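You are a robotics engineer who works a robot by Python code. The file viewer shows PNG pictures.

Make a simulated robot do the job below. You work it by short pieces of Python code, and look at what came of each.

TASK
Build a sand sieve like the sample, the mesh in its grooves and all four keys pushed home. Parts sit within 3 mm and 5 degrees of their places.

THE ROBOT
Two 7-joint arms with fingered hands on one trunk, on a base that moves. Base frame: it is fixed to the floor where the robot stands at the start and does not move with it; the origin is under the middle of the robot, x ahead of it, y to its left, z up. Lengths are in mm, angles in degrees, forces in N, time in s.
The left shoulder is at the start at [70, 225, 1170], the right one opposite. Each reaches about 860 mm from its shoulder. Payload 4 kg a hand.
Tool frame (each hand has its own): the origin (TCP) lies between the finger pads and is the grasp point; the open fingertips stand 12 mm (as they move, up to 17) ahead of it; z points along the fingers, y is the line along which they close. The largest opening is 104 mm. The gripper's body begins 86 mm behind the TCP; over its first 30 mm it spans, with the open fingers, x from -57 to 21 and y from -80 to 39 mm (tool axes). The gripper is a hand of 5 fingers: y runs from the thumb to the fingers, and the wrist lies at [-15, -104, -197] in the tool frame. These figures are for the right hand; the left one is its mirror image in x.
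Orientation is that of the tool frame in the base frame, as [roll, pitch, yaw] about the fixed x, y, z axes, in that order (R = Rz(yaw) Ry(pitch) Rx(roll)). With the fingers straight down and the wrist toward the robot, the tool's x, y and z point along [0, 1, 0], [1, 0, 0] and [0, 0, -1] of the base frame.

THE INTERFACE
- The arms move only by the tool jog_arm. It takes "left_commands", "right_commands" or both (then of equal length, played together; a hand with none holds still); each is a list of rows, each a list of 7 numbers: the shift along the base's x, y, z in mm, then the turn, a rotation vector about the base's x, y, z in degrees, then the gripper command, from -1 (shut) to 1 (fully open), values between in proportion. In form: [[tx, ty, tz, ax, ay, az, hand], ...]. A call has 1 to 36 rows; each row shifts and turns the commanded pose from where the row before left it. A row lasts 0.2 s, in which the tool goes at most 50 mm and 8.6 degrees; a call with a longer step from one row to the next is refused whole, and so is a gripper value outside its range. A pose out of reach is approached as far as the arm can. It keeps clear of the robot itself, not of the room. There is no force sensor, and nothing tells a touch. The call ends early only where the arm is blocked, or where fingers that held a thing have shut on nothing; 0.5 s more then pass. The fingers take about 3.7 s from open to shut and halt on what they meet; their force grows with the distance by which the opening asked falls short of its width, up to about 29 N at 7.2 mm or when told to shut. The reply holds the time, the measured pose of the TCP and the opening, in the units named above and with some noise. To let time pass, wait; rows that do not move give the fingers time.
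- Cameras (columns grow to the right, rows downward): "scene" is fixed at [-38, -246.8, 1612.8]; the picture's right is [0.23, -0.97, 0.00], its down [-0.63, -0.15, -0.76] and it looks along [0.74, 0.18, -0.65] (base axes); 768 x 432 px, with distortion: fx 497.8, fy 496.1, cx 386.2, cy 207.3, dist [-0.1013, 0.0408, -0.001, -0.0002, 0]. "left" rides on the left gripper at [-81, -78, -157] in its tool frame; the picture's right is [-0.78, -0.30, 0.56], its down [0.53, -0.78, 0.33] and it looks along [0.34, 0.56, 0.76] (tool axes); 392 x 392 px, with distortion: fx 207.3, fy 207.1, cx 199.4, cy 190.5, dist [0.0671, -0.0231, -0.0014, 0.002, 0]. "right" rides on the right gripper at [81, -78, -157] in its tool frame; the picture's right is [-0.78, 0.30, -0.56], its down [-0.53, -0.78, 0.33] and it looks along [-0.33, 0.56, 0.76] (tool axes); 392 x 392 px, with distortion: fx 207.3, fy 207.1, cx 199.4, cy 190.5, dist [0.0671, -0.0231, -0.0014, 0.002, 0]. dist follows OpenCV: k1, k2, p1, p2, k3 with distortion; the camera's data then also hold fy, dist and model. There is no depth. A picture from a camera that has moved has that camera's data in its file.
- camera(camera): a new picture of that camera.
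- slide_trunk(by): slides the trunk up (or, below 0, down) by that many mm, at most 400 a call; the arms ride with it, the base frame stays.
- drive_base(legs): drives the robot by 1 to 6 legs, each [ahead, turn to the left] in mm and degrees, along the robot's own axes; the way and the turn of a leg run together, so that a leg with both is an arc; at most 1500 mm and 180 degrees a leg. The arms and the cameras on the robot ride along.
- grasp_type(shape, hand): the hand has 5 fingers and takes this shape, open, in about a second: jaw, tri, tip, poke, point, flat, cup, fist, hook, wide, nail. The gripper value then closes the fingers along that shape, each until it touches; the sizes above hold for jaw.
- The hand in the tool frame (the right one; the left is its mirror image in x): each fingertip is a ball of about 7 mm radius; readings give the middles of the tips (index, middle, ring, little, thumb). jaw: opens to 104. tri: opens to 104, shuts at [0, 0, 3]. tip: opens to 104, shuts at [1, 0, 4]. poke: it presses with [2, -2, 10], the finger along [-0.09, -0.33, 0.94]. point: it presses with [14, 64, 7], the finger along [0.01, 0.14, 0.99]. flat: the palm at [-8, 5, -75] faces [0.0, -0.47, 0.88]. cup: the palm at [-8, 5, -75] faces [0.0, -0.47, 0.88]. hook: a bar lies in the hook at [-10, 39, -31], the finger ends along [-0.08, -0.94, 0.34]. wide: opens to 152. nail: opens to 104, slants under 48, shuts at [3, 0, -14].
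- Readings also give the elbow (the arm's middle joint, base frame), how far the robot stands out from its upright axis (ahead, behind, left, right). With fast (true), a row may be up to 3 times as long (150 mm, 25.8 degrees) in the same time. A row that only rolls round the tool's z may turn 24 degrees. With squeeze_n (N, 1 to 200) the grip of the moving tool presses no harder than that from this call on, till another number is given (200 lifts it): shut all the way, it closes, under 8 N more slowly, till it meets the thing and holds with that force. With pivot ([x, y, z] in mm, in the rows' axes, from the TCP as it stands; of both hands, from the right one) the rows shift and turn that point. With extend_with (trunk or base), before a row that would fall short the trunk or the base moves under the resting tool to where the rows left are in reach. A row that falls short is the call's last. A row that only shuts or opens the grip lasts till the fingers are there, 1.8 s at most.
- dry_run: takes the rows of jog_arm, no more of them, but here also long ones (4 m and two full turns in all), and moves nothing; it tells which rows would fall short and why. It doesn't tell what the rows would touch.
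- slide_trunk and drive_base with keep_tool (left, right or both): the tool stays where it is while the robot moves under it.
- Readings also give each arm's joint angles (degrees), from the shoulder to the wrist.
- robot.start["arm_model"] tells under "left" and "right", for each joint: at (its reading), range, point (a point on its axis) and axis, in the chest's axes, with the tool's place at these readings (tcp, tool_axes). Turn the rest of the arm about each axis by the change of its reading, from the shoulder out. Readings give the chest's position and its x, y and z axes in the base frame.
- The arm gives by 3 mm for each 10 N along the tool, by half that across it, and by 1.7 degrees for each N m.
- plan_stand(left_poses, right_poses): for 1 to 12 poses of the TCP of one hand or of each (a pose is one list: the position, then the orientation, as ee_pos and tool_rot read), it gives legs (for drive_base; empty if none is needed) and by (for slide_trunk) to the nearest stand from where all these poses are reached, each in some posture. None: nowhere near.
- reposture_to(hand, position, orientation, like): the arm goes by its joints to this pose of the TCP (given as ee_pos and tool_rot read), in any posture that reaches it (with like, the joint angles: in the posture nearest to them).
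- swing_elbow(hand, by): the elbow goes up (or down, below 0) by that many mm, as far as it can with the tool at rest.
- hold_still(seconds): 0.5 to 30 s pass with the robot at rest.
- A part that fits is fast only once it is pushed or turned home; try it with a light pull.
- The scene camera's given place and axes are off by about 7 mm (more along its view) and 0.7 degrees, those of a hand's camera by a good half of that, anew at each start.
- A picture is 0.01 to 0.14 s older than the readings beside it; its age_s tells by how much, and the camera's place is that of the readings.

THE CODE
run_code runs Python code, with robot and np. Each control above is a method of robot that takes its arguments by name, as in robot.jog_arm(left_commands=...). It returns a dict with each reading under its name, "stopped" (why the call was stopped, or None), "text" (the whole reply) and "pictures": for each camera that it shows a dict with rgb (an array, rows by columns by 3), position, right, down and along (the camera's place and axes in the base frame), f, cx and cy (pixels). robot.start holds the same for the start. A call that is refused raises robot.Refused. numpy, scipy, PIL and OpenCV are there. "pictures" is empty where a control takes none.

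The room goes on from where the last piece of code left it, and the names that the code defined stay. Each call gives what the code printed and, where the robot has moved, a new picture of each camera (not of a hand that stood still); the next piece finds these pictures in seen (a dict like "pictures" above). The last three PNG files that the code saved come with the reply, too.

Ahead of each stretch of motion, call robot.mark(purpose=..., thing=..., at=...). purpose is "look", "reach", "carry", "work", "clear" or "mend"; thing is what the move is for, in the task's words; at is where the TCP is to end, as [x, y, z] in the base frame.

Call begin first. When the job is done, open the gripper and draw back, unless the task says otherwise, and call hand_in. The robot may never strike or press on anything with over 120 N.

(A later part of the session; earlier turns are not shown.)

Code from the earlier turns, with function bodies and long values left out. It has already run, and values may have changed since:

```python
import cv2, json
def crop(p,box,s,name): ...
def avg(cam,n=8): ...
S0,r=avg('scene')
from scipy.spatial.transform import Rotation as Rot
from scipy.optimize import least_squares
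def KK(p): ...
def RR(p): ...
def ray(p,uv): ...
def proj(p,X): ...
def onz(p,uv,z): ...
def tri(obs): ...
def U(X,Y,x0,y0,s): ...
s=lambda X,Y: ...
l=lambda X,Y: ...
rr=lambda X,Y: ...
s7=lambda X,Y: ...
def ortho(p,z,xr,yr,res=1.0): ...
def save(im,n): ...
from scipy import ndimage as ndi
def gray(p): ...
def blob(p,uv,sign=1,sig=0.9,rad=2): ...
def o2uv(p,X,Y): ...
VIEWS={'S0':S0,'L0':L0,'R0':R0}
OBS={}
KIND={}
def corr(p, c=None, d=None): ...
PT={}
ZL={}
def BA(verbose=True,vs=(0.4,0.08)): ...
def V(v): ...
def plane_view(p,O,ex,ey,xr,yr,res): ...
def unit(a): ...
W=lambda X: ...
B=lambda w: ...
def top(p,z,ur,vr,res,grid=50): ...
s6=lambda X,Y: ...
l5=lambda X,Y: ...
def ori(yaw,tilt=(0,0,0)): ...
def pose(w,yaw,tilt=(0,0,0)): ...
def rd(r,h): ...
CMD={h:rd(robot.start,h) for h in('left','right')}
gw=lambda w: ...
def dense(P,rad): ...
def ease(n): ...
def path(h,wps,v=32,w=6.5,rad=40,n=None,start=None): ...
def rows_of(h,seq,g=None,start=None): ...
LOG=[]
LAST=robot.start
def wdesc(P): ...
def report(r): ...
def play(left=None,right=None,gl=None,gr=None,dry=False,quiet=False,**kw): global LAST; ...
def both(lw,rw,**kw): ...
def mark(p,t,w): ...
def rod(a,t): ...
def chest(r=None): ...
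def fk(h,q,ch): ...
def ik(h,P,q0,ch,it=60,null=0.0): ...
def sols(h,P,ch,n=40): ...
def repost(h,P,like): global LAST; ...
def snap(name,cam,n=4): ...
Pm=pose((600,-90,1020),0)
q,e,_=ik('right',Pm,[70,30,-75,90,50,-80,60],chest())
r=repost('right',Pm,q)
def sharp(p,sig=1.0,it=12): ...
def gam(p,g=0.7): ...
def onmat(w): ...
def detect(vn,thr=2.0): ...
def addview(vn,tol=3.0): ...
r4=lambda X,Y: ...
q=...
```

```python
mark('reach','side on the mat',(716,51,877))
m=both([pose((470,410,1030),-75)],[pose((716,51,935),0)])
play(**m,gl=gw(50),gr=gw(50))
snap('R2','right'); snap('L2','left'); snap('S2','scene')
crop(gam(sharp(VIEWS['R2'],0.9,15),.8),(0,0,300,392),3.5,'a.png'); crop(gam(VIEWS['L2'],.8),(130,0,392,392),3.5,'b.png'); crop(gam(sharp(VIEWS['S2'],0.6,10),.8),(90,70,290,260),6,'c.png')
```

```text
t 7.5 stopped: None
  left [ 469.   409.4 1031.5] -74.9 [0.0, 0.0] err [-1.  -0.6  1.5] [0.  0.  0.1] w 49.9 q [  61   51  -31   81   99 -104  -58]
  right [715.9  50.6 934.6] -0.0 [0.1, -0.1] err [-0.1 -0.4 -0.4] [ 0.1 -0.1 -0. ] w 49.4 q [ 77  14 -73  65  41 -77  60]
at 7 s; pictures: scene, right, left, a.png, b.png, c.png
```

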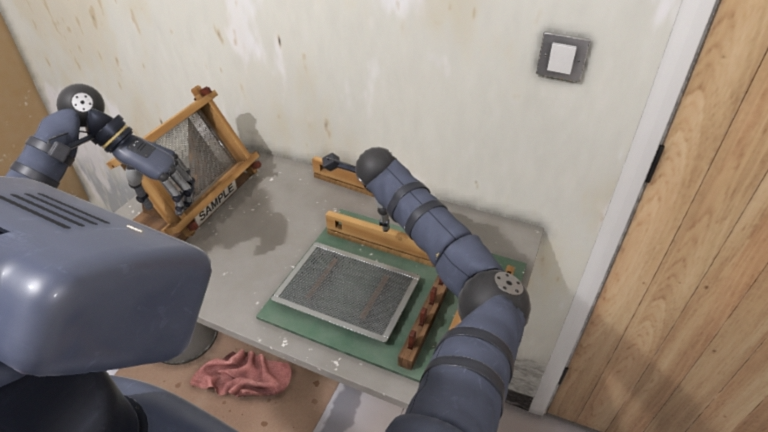

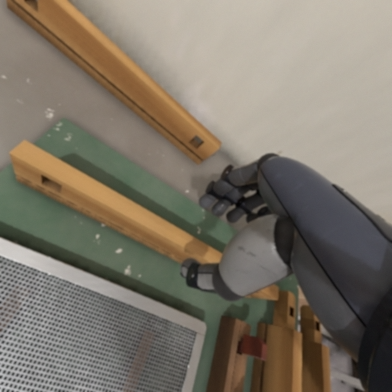

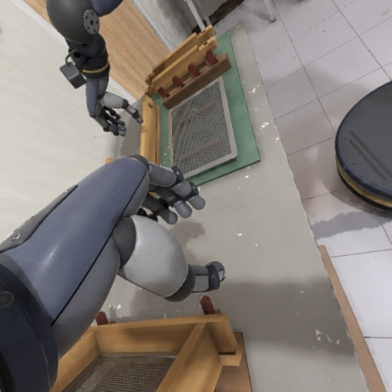

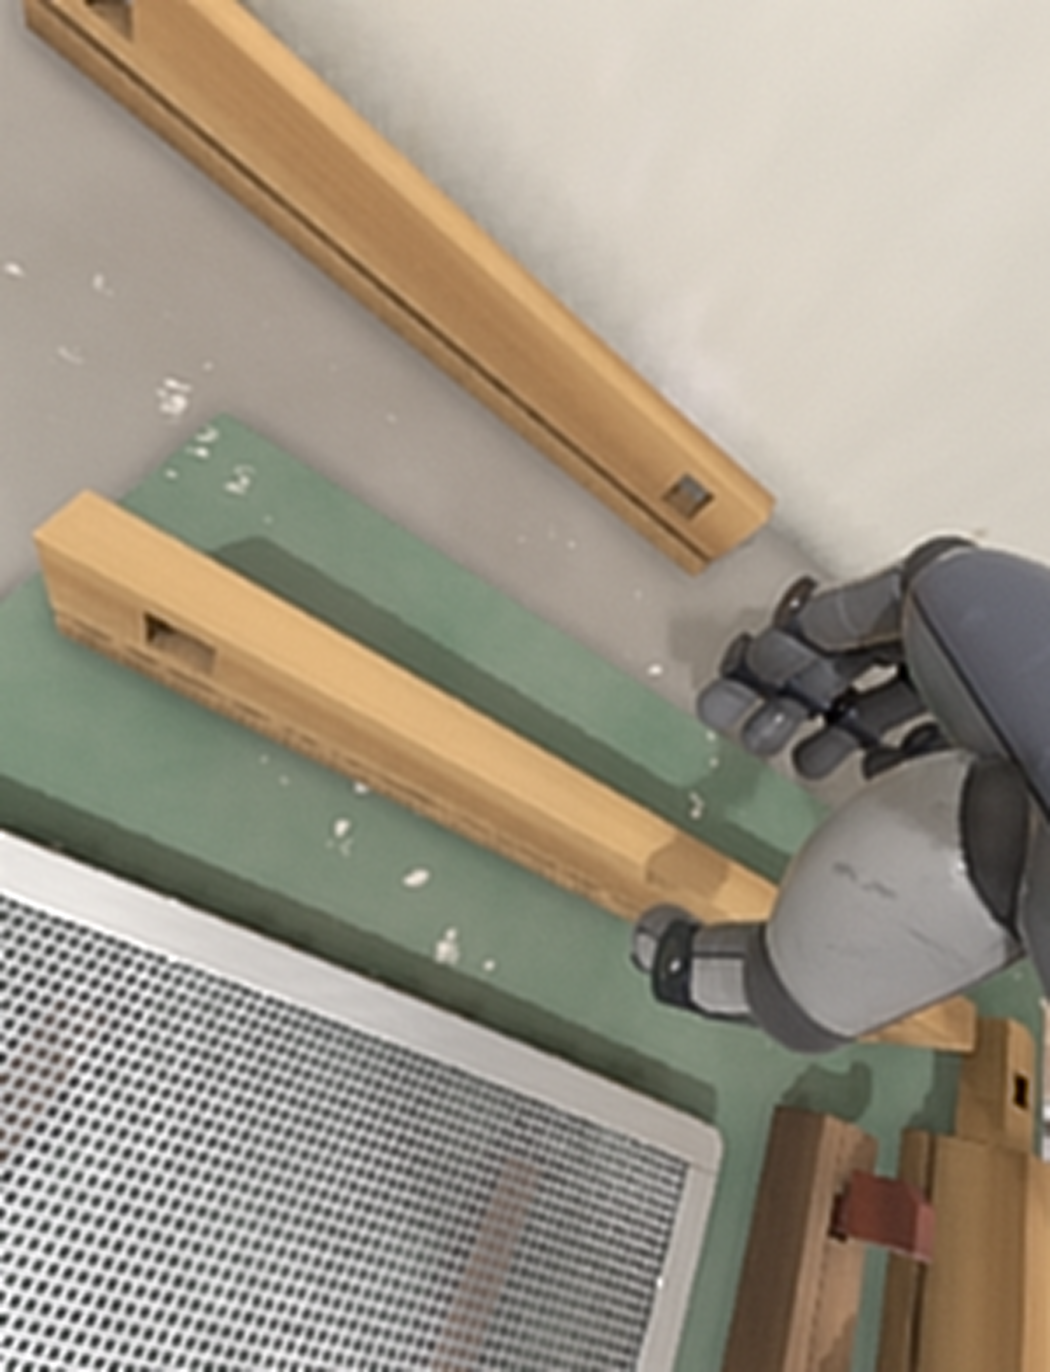

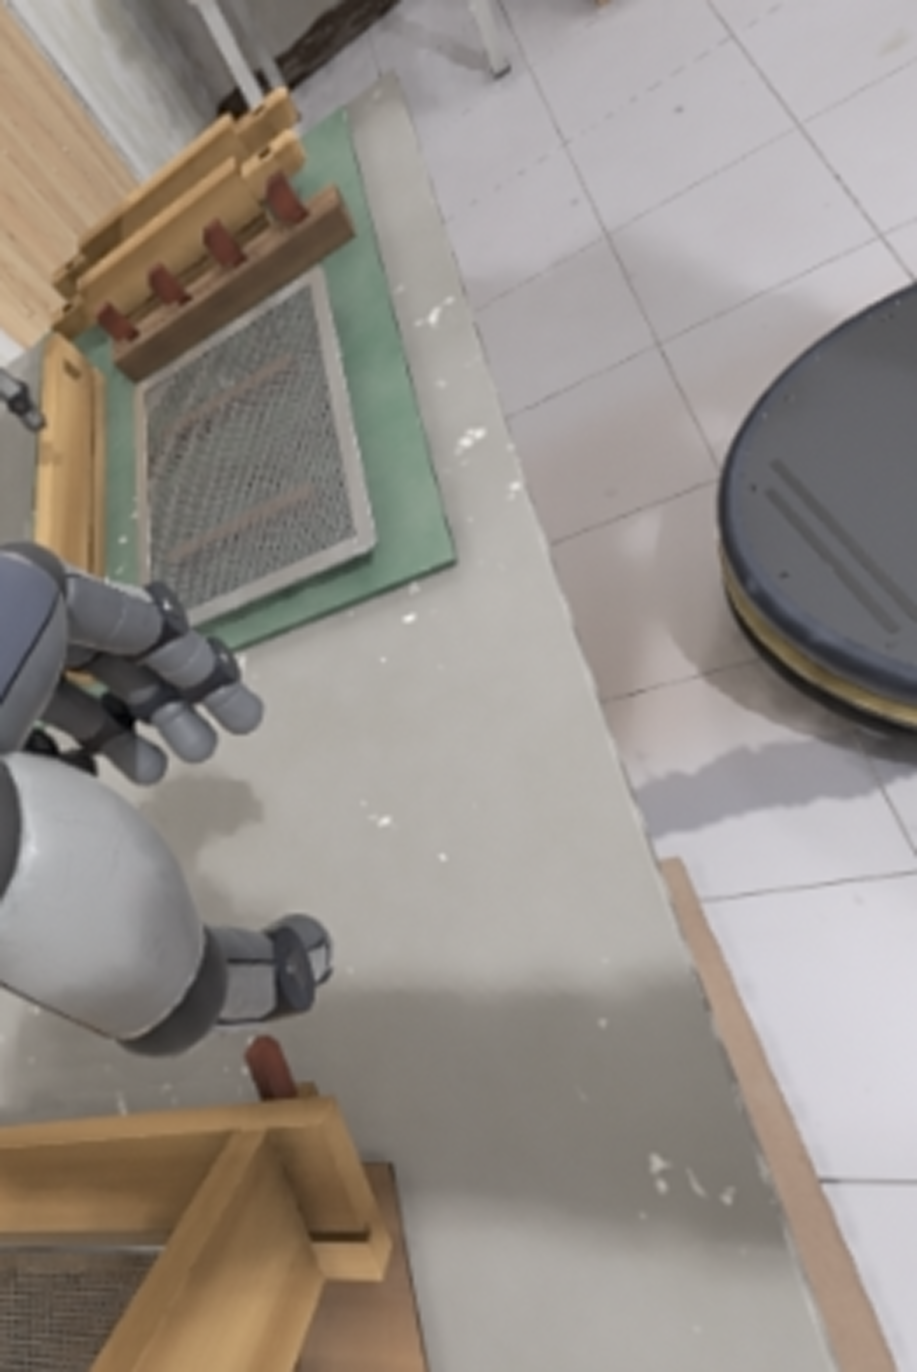

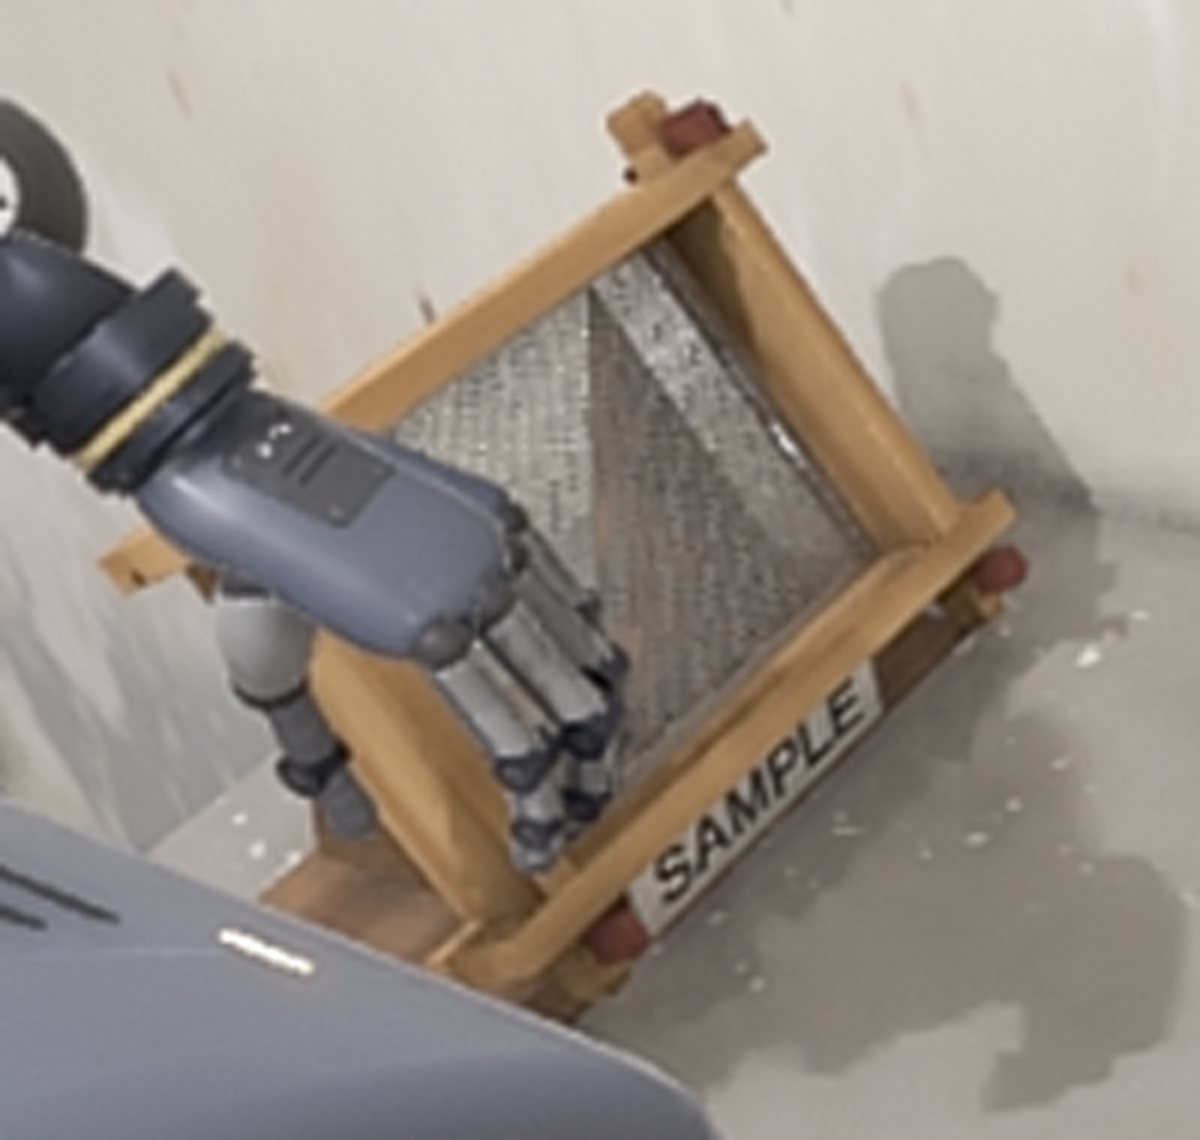

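```python
for n in ['matFR','matNL','matNR','matFL']: PT.pop(n,None)
OBS['mortAL']['R2']=np.array(U(181,645,0,0,3.5)); OBS['mortBR']['R2']=np.array(U(688,496,0,0,3.5)); OBS['h1f']['R2']=np.array(U(1020,1092,0,0,3.5))
print([addview(v,4) for v in('R2','L2')])
BA()
for n in PT:
    if n[0]!='s': print(n,W(PT[n]))
crop(gam(sharp(VIEWS['L2'],.6,10),.8),(150,285,260,392),10,'a.png'); crop(gam(sharp(VIEWS['L2'],.6,10),.8),(135,15,275,190),8,'b.png'); crop(gam(sharp(VIEWS['R2'],0.9,20),.8),(190,280,340,392),9,'c.png')
```

```text
[3, 0]
scene [  2.02   1.31 -10.59   0.3   -0.59  -0.5 ] +- [2.44 2.32 3.06 0.09 0.11 0.12]
left [ 0.68 -0.97 -0.25  0.25 -0.17 -0.33] +- [2.   2.04 2.45 0.18 0.17 0.16]
right [-1.9  -2.03  0.3  -0.01 -0.32 -0.04] +- [1.97 1.95 2.41 0.14 0.13 0.13]
{'h': (np.float64(883.3), np.float64(2.5)), 'm': (np.float64(832.8), np.float64(2.6)), 'mesh': (np.float64(855.9), np.float64(2.9)), 'mortA': (np.float64(873.3), np.float64(2.9)), 'mortB': (np.float64(863.3), np.float64(2.8)), 'tab': (np.float64(824.2), np.float64(2.6))}
S0 39 med 0.1 None []
L0 29 med 0.08 [ 0.01 -0.02  0.   -0.01 -0.03  0.01] []
R0 16 med 0.1 [-0.06  0.12 -0.07  0.02  0.02 -0.01] []
R1 10 med 0.12 [-0.04  0.13  0.22  0.05 -0.01  0.01] []
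R2 6 med 0.12 [ 0.12 -0.21 -0.16 -0.06  0.01  0.  ] []
h1f [ 707.7 -147.4  883.4]
h1n [ 496.7 -148.9  883.3]
h2f [ 708.7 -205.2  883.3]
h2n [ 496.9 -206.1  883.3]
mortAR [708.6 -75.1 873.3]
mortAL [707.7 178.9 873.3]
mortBR [877.9  71.9 863.3]
mortBL [896.2 328.1 863.3]
meshFL [654.4 207.9 855.9]
meshNL [476.4 208.3 856. ]
meshFR [655.6 -37.7 855.9]
at 7 s; pictures: a.png, b.png, c.png
```

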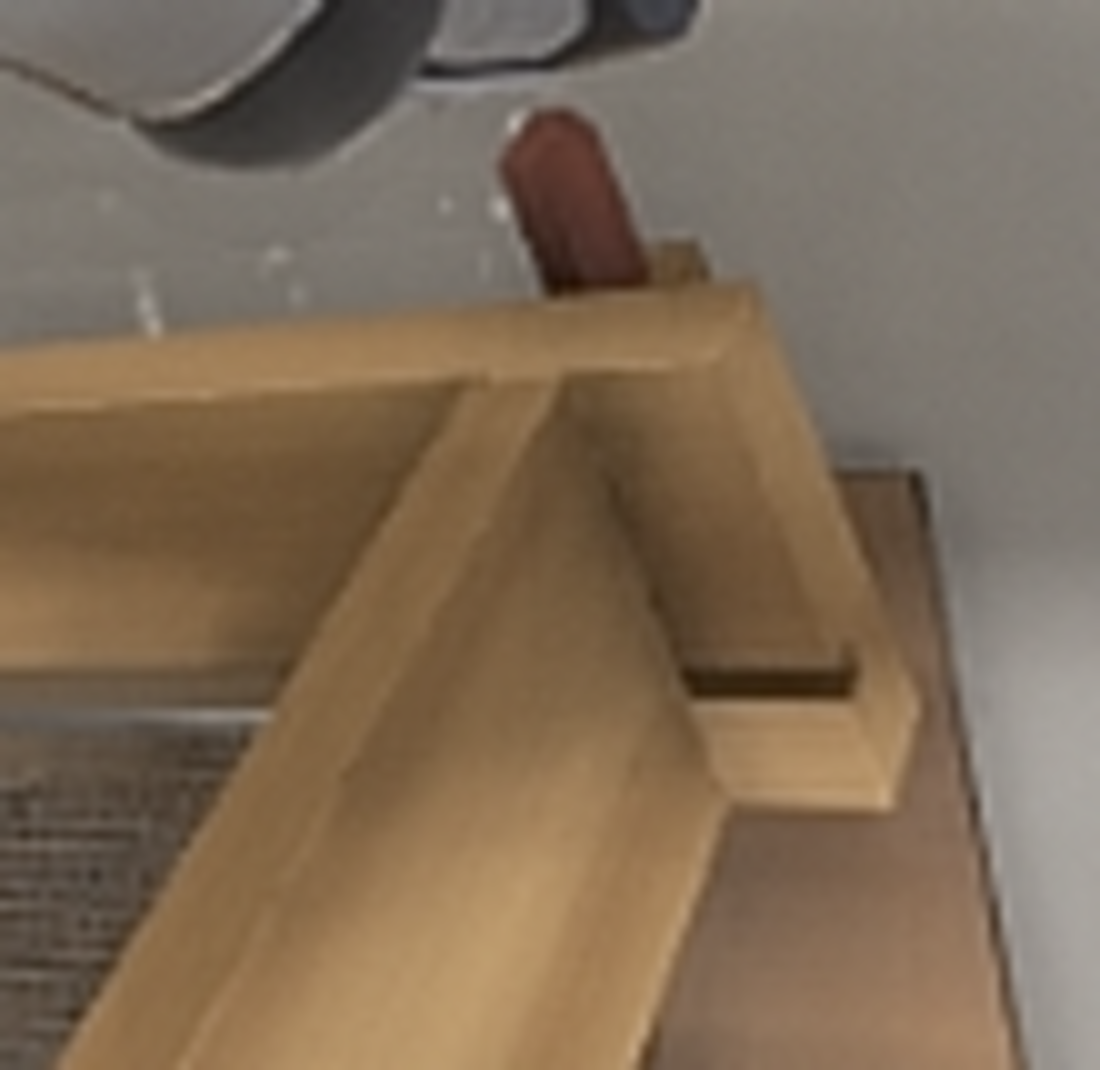

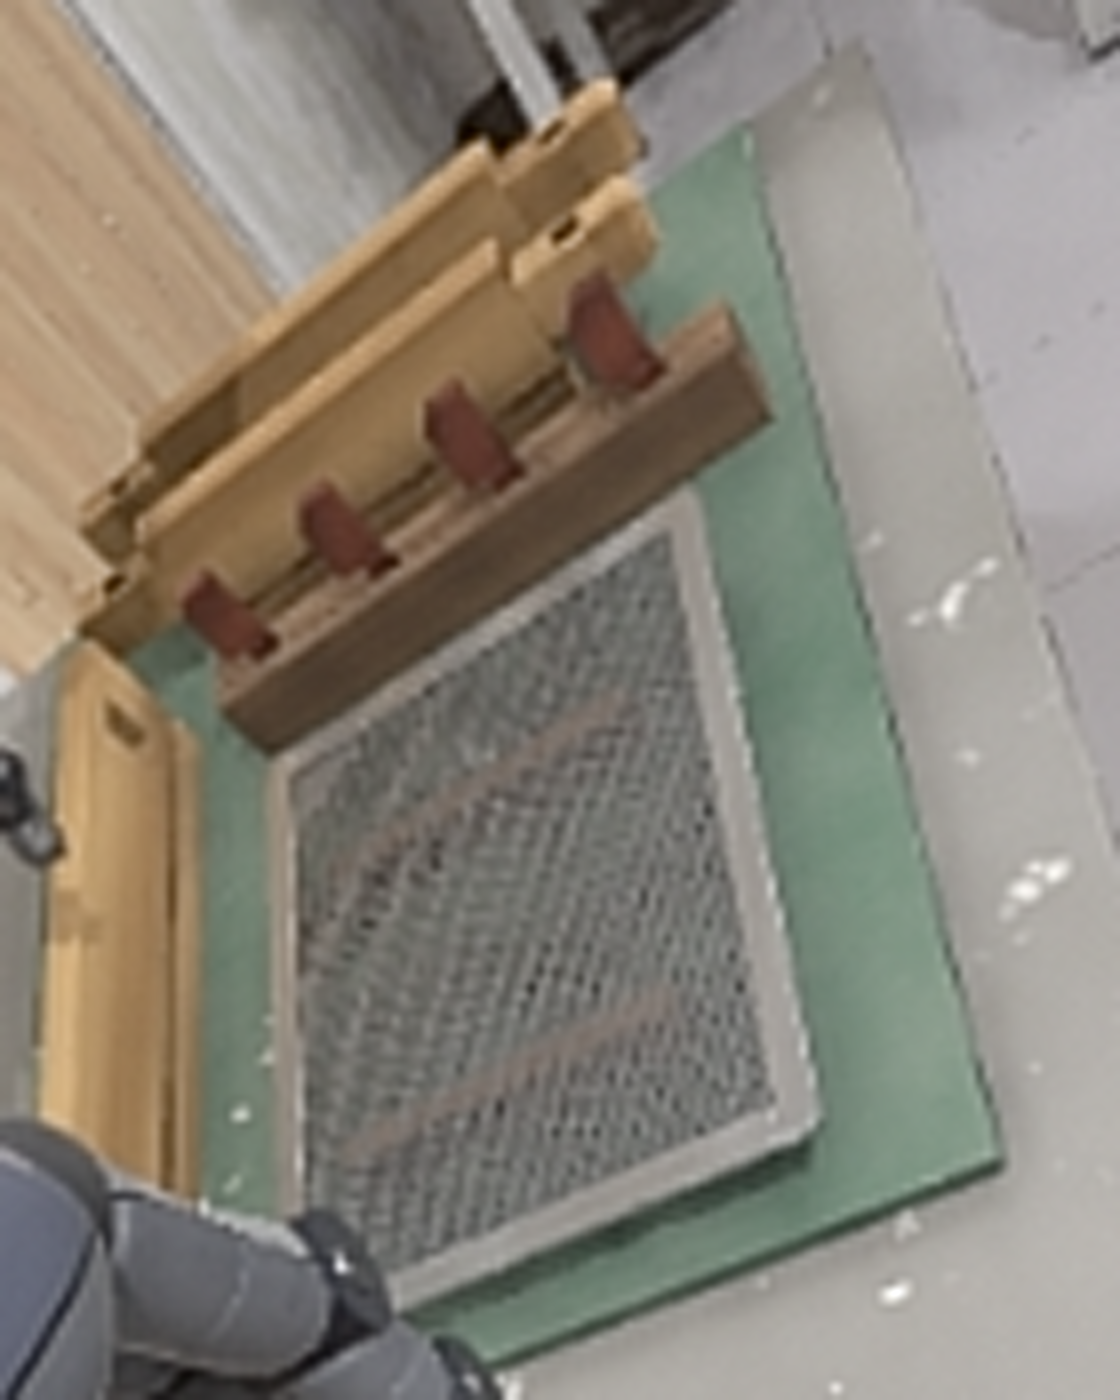

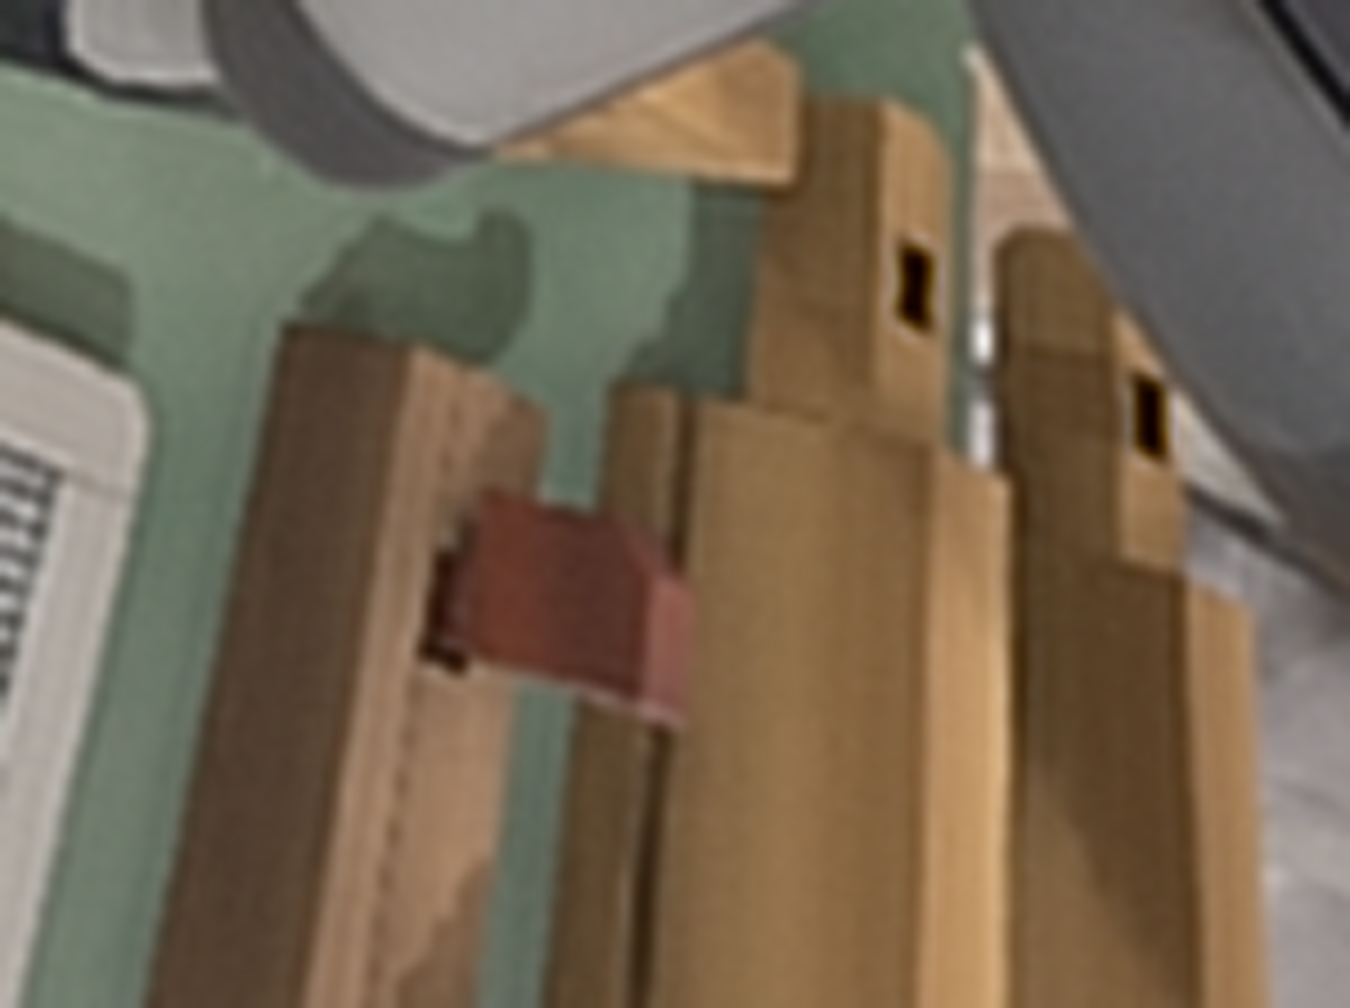

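```python
for n in list(OBS):
    for v in('L2','R2'):
        if n[0]=='s': OBS[n].pop(v,None)
    if not OBS[n]: OBS[n]={'S0':np.array([5.,5.])}; PT.pop(n,None)
def showpts(vn,ur,vr,res,name):
    im=top(V(vn),ZL['tab'],ur,vr,res,0); pc=V(vn)
    for n in PT:
        if n[0]=='s':
            w=W(onz(pc,proj(pc,PT[n])[0],ZL['tab'])); cv2.circle(im,(int((vr[1]-w[1])/res),int((ur[1]-w[0])/res)),7,(255,0,0),1)
    for uv,w,k in detect(vn):
        w=W(onz(pc,uv,ZL['tab'])); cv2.circle(im,(int((vr[1]-w[1])/res),int((ur[1]-w[0])/res)),4,(0,0,255),1)
    save(im,name)
showpts('L2',(380,940),(-260,740),.8,'a.png'); showpts('R2',(380,940),(-260,740),.8,'b.png')
```

```text
at 7 s; pictures: a.png, b.png
```

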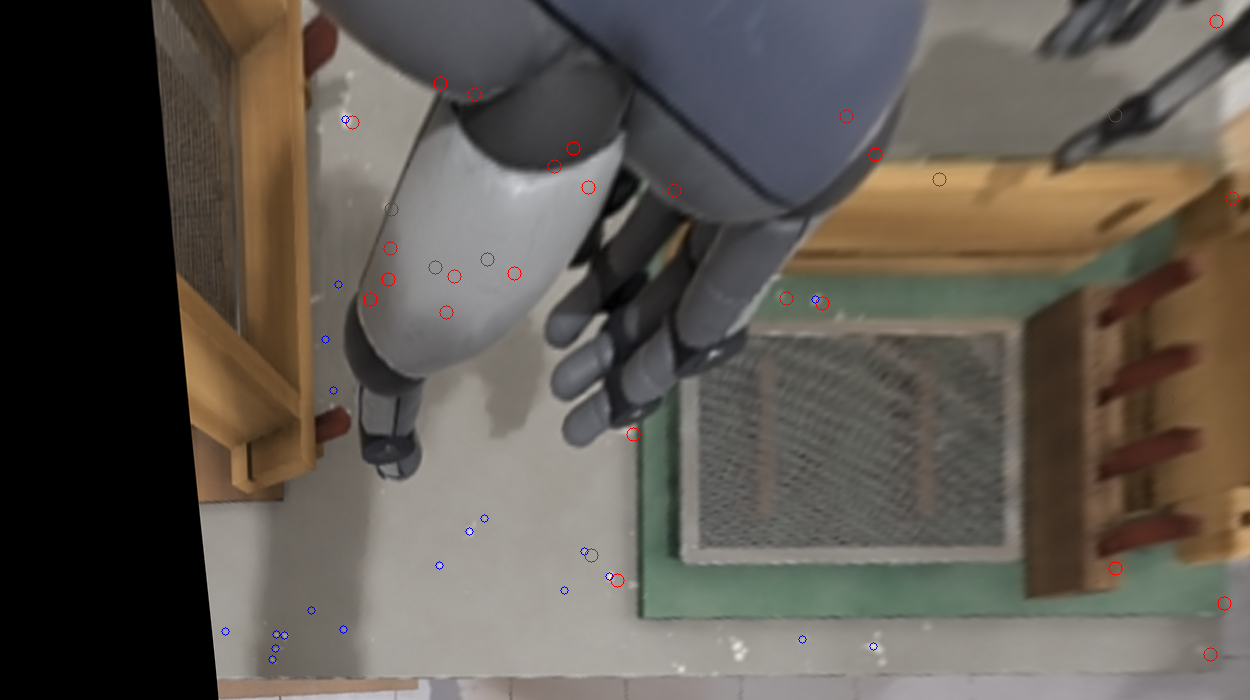

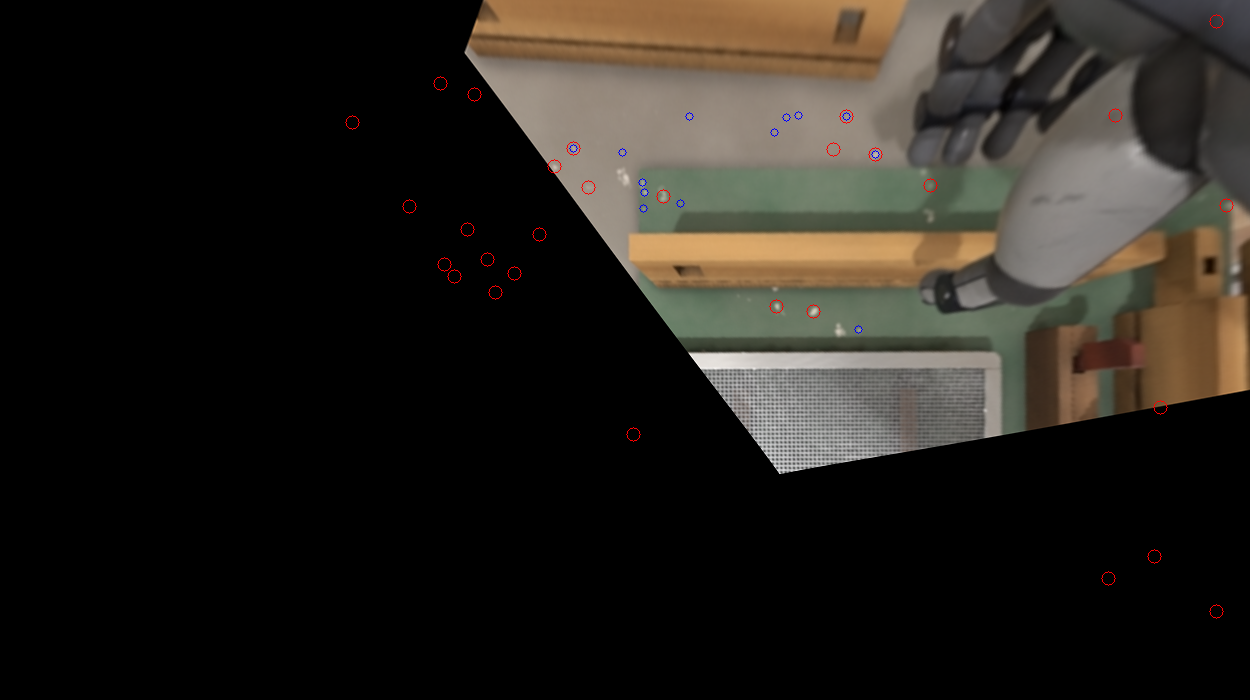

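```python
def addview(vn,tol=2.5,off=(0,0,0),new=True):
    n0=0
    for n in OBS:
        if n[0]=='s' and int(n[1:])>=100 and vn in OBS[n]: OBS[n].pop(vn)
    for n in [n for n in OBS if not OBS[n]]: OBS.pop(n); PT.pop(n,None)
    for n in OBS:
        if len(OBS[n])<2: PT.pop(n,None)
    ref={}
    for n in OBS:
        if n[0]!='s': continue
        if n in PT: ref[n]=W(PT[n])
        else: v0,u0=next(iter(OBS[n].items())); ref[n]=W(onz(V(v0),u0,ZL[KIND[n]]))
    for uv,w,k in detect(vn):
        c=sorted((np.linalg.norm((X-w-off)[:2]),n) for n,X in ref.items() if KIND[n]==k)
        if c[0][0]<tol: OBS[c[0][1]][vn]=uv; n0+=1
        elif new and c[0][0]>5: n='s%d'%(max(100,max(int(n[1:]) for n in OBS if n[0]=='s'))+1); OBS[n]={vn:uv}; KIND[n]=k
    return n0
print(addview('L2',3,(-3,-6,0),False),addview('R2'))
l8=lambda X,Y:np.array(U(X,Y,135,15,8))
OBS['h1n']['L2']=l8(566,231);OBS['h2n']['L2']=l8(553,133);OBS['mortAR']['L2']=l8(123,725)
for n in('s12',): OBS[n]['R2']=blob(VIEWS['R2'],proj(V('R2'),PT[n])[0],sig=1.3)[0]
BA(False)
print([addview(v) for v in('L2','S2','L0','R1')])
BA()
for n in PT:
    if n[0]!='s': print(n,W(PT[n]))
```

```text
12 3
[12, 16, 27, 4]
scene [ 1.2  -0.1  -7.73  0.29 -0.5  -0.46] +- [1.87 2.11 2.31 0.07 0.09 0.09]
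left [-0.48 -3.56  2.65  0.31 -0.06 -0.26] +- [1.44 1.19 1.87 0.11 0.11 0.11]
right [-2.52 -4.08  2.89 -0.   -0.26  0.03] +- [1.44 1.29 1.88 0.13 0.11 0.11]
{'h': (np.float64(881.6), np.float64(2.3)), 'm': (np.float64(831.3), np.float64(2.4)), 'mesh': (np.float64(854.5), np.float64(2.7)), 'mortA': (np.float64(873.2), np.float64(2.6)), 'mortB': (np.float64(861.9), np.float64(2.6)), 'tab': (np.float64(822.6), np.float64(2.3))}
S0 43 med 0.09 None ['s131', 's143']
L0 35 med 0.1 [-0.    0.05 -0.13  0.02  0.01  0.05] []
R0 16 med 0.1 [-0.14  0.04 -0.01  0.    0.04 -0.02] []
R1 10 med 0.11 [-0.04  0.17  0.19  0.07 -0.02  0.01] []
R2 7 med 0.13 [ 0.25 -0.17 -0.2  -0.06 -0.01  0.01] []
L2 15 med 0.11 [-0.07 -0.09  0.14 -0.04  0.03 -0.04] []
S2 16 med 0.08 None ['s131', 's143']
h1f [ 710.8 -146.9  881.6]
h1n [ 499.7 -148.1  881.6]
h2f [ 711.8 -204.7  881.6]
h2n [ 499.9 -205.3  881.6]
mortAR [711.  -74.7 873.2]
mortAL [710.6 179.3 873.2]
mortBR [881.4  72.2 861.9]
mortBL [899.9 328.5 861.9]
meshFL [657.9 208.7 854.5]
meshNL [479.7 209.4 854.5]
meshFR [658.8 -37.  854.5]
at 7 s; pictures: none, as the robot has not moved
```

```python
for n in('s131','s143'): OBS.pop(n,None); PT.pop(n,None)
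DIM=dict(L=159,T=16,H=58,MS=127.3,MW=17,M0=28,M1=51,G0=12.5,G1=18,GD=6,LB=85,TE=16,T0=28.5,T1=50.3,LT=131,KH=105.7,KL=11,KW=7,MA=123,MB=89,MT=3,MF=12,MC=4)
def loop(P): return [(P[i],P[(i+1)%len(P)]) for i in range(len(P))]
def boxe(a,b):
    lo=[(a[0],a[1],a[2]),(b[0],a[1],a[2]),(b[0],b[1],a[2]),(a[0],b[1],a[2])]; hi=[(x,y,b[2]) for x,y,z in lo]
    return loop(lo)+loop(hi)+list(zip(lo,hi))
def model(kind,D):
    d=type('d',(),D)
    if kind=='side':  # x along, +y groove face, z up
        t=d.T/2; E=boxe((-d.L,-t,0),(d.L,t,d.H)); Bx=[((-d.L,-t,0),(d.L,t,d.H))]
        for s_ in(-1,1):
            for y in(-t,t): E+=loop([(s_*d.MS-d.MW/2,y,d.M0),(s_*d.MS+d.MW/2,y,d.M0),(s_*d.MS+d.MW/2,y,d.M1),(s_*d.MS-d.MW/2,y,d.M1)])
    elif kind=='end':
        t=d.TE/2; E=loop([(-d.LB,-t,d.H),(d.LB,-t,d.H),(d.LB,t,d.H),(-d.LB,t,d.H)])+loop([(-d.LB,-t,0),(d.LB,-t,0),(d.LB,t,0),(-d.LB,t,0)])
        Bx=[((-d.LB,-t,0),(d.LB,t,d.H)),((-d.LT+4,-t,d.T0),(d.LT-4,t,d.T1)),((-d.LT,-t+3,d.T0+3),(d.LT,t-3,d.T1-3))]
        for s_ in(-1,1):
            for y in(-t,t):
                E+=[((s_*d.LB,y,0),(s_*d.LB,y,d.T0)),((s_*d.LB,y,d.T0),(s_*(d.LT-7),y,d.T0)),((s_*d.LB,y,d.T1),(s_*(d.LT-7),y,d.T1))]
            c=s_*d.KH; E+=loop([(c-d.KL/2,-d.KW/2,d.T1),(c+d.KL/2,-d.KW/2,d.T1),(c+d.KL/2,d.KW/2,d.T1),(c-d.KL/2,d.KW/2,d.T1)])
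            E+=loop([(s_*d.LT,-t+3,d.T0+3),(s_*d.LT,t-3,d.T0+3),(s_*d.LT,t-3,d.T1-3),(s_*d.LT,-t+3,d.T1-3)])
    elif kind=='mesh': # z=0 top face
        a,b,c=d.MA,d.MB,d.MC+1; E=[]
        for z in(0,-d.MT):
            for s_ in(-1,1): E+=[((-a+c,s_*b,z),(a-c,s_*b,z)),((s_*a,-b+c,z),(s_*a,b-c,z))]
        Bx=[((-a,-b,-d.MT),(a,b,0))]
    elif kind=='key': return keymodel(d)
    return np.array(E,float),np.array(Bx,float)
def PR(x): return Rot.from_rotvec(np.radians([x[4],x[5],0])).as_matrix()@Rot.from_euler('z',x[3],degrees=True).as_matrix()
def p2w(x,P): return np.asarray(P,float)@PR(x).T+x[:3]
def hidden(o,Pw,parts,D,eps=0.25):
    h=np.zeros(len(Pw),bool)
    for k,x in parts.values():
        R=PR(x); ol=(o-x[:3])@R; d=(Pw-x[:3])@R-ol; d[np.abs(d)<1e-9]=1e-9
        for a,b in model(k,D)[1]:
            t0=(a+eps-ol)/d;t1=(b-eps-ol)/d; tn=np.minimum(t0,t1).max(1); tf=np.maximum(t0,t1).min(1); h|=(tn<tf)&(tn<1)&(tf>0)
    return h
HM=np.array([(196,196),(222,165),(268,150),(320,175),(392,225),(392,392),(345,360),(290,285),(235,305),(178,290),(178,255),(196,225)])
def handmask(cam):
    m=np.zeros((432,768) if cam=='scene' else (392,392),np.uint8)
    if cam!='scene': cv2.fillPoly(m,[(HM if cam=='right' else np.c_[403-HM[:,0],HM[:,1]]).astype(np.int32)],1)
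    if cam=='left': m[225:,:15]=1
    return m
def samples(vn,name,parts,D,step=2.0,pc=None):
    pc=pc or V(vn); k,x=parts[name]; E=model(k,D)[0]; I=[];F=[]
    for i,e in enumerate(E):
        Pb=B(p2w(x,e)); n=int(np.clip(np.linalg.norm(e[1]-e[0])/(np.linalg.norm(Pb.mean(0)-pc['position'])/pc['f'])/step,1,50)); I+=[i]*n; F+=list((np.arange(n)+1)/(n+1))
    I=np.array(I);F=np.array(F)[:,None]; Pw=p2w(x,E[I,0]*(1-F)+E[I,1]*F); uv=proj(pc,B(Pw)); c=(B(Pw)-pc['position'])@RR(pc).T
    h,w=pc['rgb'].shape[:2]; ok=(c[:,2]>20)&(np.hypot(c[:,0],c[:,1])<1.4*c[:,2])&(uv[:,0]>4)&(uv[:,1]>4)&(uv[:,0]<w-5)&(uv[:,1]<h-5)&~hidden(W(pc['position']),Pw,parts,D)
    m=VIEWS[vn].get('mask',handmask(pc['cam'])); ii=np.where(ok)[0]; ok[ii]=m[uv[ii,1].astype(int),uv[ii,0].astype(int)]==0
    dl=E[I,1]-E[I,0]; dl/=np.linalg.norm(dl,axis=1,keepdims=True); t=proj(pc,B(Pw+0.5*dl@PR(x).T))-uv; t/=np.linalg.norm(t,axis=1,keepdims=True)+1e-9
    nn=np.c_[-t[:,1],t[:,0]]
    if k=='mesh': # silhouette edges only
        o=(W(pc['position'])-x[:3])@PR(x); mid=E.mean(1)
        near=np.array([ (o[1]*np.sign(m_[1])>abs(m_[1])) if abs(m_[1])>1 else (o[0]*np.sign(m_[0])>abs(m_[0])) for m_ in mid]); ok&=(near==(mid[:,2]<0))[I]
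    return I[ok],F[ok],uv[ok],nn[ok]
def findedge(im,uv,nn,rng,thr):
    s_=np.arange(-rng-1,rng+1.01,0.25); Q=(uv[:,None]+s_[None,:,None]*nn[:,None]).astype(np.float32)
    pr=cv2.remap(np.asarray(im,np.float32),Q[...,0],Q[...,1],cv2.INTER_CUBIC); g=np.linalg.norm(ndi.gaussian_filter1d(pr,1.8,axis=1,order=1),axis=2)*4
    pk=(g[:,1:-1]>=g[:,:-2])&(g[:,1:-1]>g[:,2:])&(np.abs(s_[1:-1])<=rng); sc=g[:,1:-1]*pk*np.exp(-0.5*(s_[1:-1]/(0.7*rng))**2); j=sc.argmax(1)+1; a=np.arange(len(j))
    d=s_[j]+0.25*0.5*(g[a,j-1]-g[a,j+1])/np.minimum(g[a,j-1]-2*g[a,j]+g[a,j+1],-1e-6); ok=(sc.max(1)>0)&(g[a,j]>thr)
    return uv+d[:,None]*nn,ok,np.minimum(1,g[a,j]/25)
def gather(parts,names,views,rng,thr=6):
    M=[]
    for vn in views:
        pc=V(vn)
        for n in names:
            I,F,uv,nn=samples(vn,n,parts,DIM,pc=pc)
            if len(I)==0: continue
            q,ok,wt=findedge(pc['rgb'],uv,nn,rng,thr); cnt=np.bincount(I[ok],minlength=I.max()+1); wt=wt/np.sqrt(np.maximum(1,cnt[I]/6))
            if ok.any(): M.append((vn,pc,n,I[ok],F[ok],q[ok],nn[ok],wt[ok]))
    return M
def fit(parts,free,views,dims=(),rngs=(3,2,1.3,1.0),verbose=True):
    for rng in rngs:
        M=gather(parts,free,views,rng); idx=[(n,i) for n in free for i in free[n]]
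        x0=np.array([parts[n][1][i] for n,i in idx]+[DIM[k] for k in dims],float)
        def f(x,raw=False):
            X={n:parts[n][1].copy() for n in free}
            for (n,i),v in zip(idx,x): X[n][i]=v
            D=dict(DIM); D.update(zip(dims,x[len(idx):])); Es={n:model(parts[n][0],D)[0] for n in free}; r=[]
            for vn,pc,n,I,F,q,nn,wt in M:
                E=Es[n]; e=((proj(pc,B(p2w(X[n],E[I,0]*(1-F)+E[I,1]*F)))-q)*nn).sum(1)
                c=0.3*rng; r.append(e if raw else wt*np.sign(e)*c*np.sqrt(np.log1p((e/c)**2))/0.3)
            return r if raw else np.concatenate(r+[(x-x0)/5])
        so=least_squares(f,x0,diff_step=None,max_nfev=25); x=so.x
        for (n,i),v in zip(idx,x): parts[n][1][i]=v
        DIM.update({k:float(v) for k,v in zip(dims,x[len(idx):])})
    sd=np.sqrt(np.diag(np.linalg.inv(so.jac.T@so.jac)))
    if verbose:
      with np.printoptions(precision=2):
        for n in free: print(n,parts[n][1],'+-',np.array([s_ for (m,i),s_ in zip(idx,sd) if m==n]),[(m[0],len(e),round(float(np.median(np.abs(e))),2)) for m,e in zip(M,f(x,True)) if m[2]==n])
        if dims: print({k:(round(DIM[k],2),round(float(s_),2)) for k,s_ in zip(dims,sd[len(idx):])})
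def overlay(vn,parts,box,s,name=None,names=None,g=.8,shp=True):
    pc=V(vn); x0,y0,x1,y1=box; q=sharp(pc,{'right':.9,'left':.6,'scene':.6}[pc['cam']],10) if shp else pc
    c=np.clip(cv2.resize(gam(q,g)[y0:y1,x0:x1],None,fx=s,fy=s,interpolation=cv2.INTER_CUBIC),0,255).astype(np.uint8)
    for n in (parts if names is None else names):
        for u,v in samples(vn,n,parts,DIM,1.5,pc)[2]: cv2.circle(c,(int(round((u-x0+.5)*s-.5)),int(round((v-y0+.5)*s-.5))),1,(0,60,255),-1)
    if name: save(c,name)
    return c
A_=lambda *a:np.array(a,float)
z=ZL['m']
PARTS={'A':('side',A_(718.8,52.3,z,90,0,0)),'B':('side',A_(898.6,199.8,ZL['tab'],85.9,0,0)),'E1':('end',A_(605.2,-147.5,z,0.3,0,0)),'E2':('end',A_(605.8,-205,z,0.2,0,0)),'M':('mesh',A_(569.2,86,854.5,90.2,0,0))}
VS=['S0','L0','R0','R1','R2','L2']
fit(PARTS,{n:[0,1,2,3] for n in PARTS},VS,dims=['L','T','H','MS','MW','M0','M1','LB','TE','T0','T1','LT','KH','KL','KW','MA','MB','MT'],rngs=(2,1.5,1.2,1))
overlay('R2',PARTS,(0,0,340,392),3.5,'a.png');overlay('R1',PARTS,(0,60,260,392),4,'b.png');overlay('L2',PARTS,(135,15,275,190),7,'c.png')
```

```text
A [719.59  52.34 832.06  90.15   0.     0.  ] +- [0.11 0.06 0.26 0.03] [('S0', 215, 0.1), ('L0', 126, 0.15), ('R0', 149, 0.15), ('R1', 178, 0.16), ('R2', 159, 0.16), ('L2', 116, 0.23)]
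B [896.95 199.1  822.82  86.35   0.     0.  ] +- [0.19 0.09 0.24 0.05] [('S0', 214, 0.11), ('L0', 193, 0.14), ('R0', 99, 0.16), ('R1', 134, 0.14), ('R2', 178, 0.15), ('L2', 12, 0.28)]
E1 [ 605.38 -147.38  832.33    0.18    0.      0.  ] +- [0.08 0.05 0.19 0.03] [('S0', 224, 0.08), ('R0', 201, 0.15), ('R1', 175, 0.11), ('R2', 101, 0.23), ('L2', 122, 0.17)]
E2 [ 605.45 -205.22  832.14    0.11    0.      0.  ] +- [0.09 0.06 0.2  0.03] [('S0', 196, 0.14), ('R0', 216, 0.2), ('R1', 98, 0.21), ('R2', 50, 0.26), ('L2', 80, 0.15)]
M [569.94  86.62 852.75  90.22   0.     0.  ] +- [0.07 0.1  0.22 0.05] [('S0', 182, 0.12), ('L0', 93, 0.09), ('R0', 46, 0.04), ('R1', 93, 0.13), ('R2', 60, 0.1), ('L2', 131, 0.15)]
{'L': (159.28, 0.08), 'T': (16.13, 0.12), 'H': (58.86, 0.18), 'MS': (127.46, 0.07), 'MW': (16.7, 0.11), 'M0': (27.86, 0.24), 'M1': (49.56, 0.24), 'LB': (84.3, 0.09), 'TE': (16.41, 0.08), 'T0': (27.68, 0.28), 'T1': (49.02, 0.2), 'LT': (130.61, 0.09), 'KH': (105.58, 0.09), 'KL': (11.33, 0.15), 'KW': (7.73, 0.15), 'MA': (124.76, 0.14), 'MB': (89.65, 0.08), 'MT': (1.54, 0.5)}
at 7 s; pictures: a.png, b.png, c.png
```

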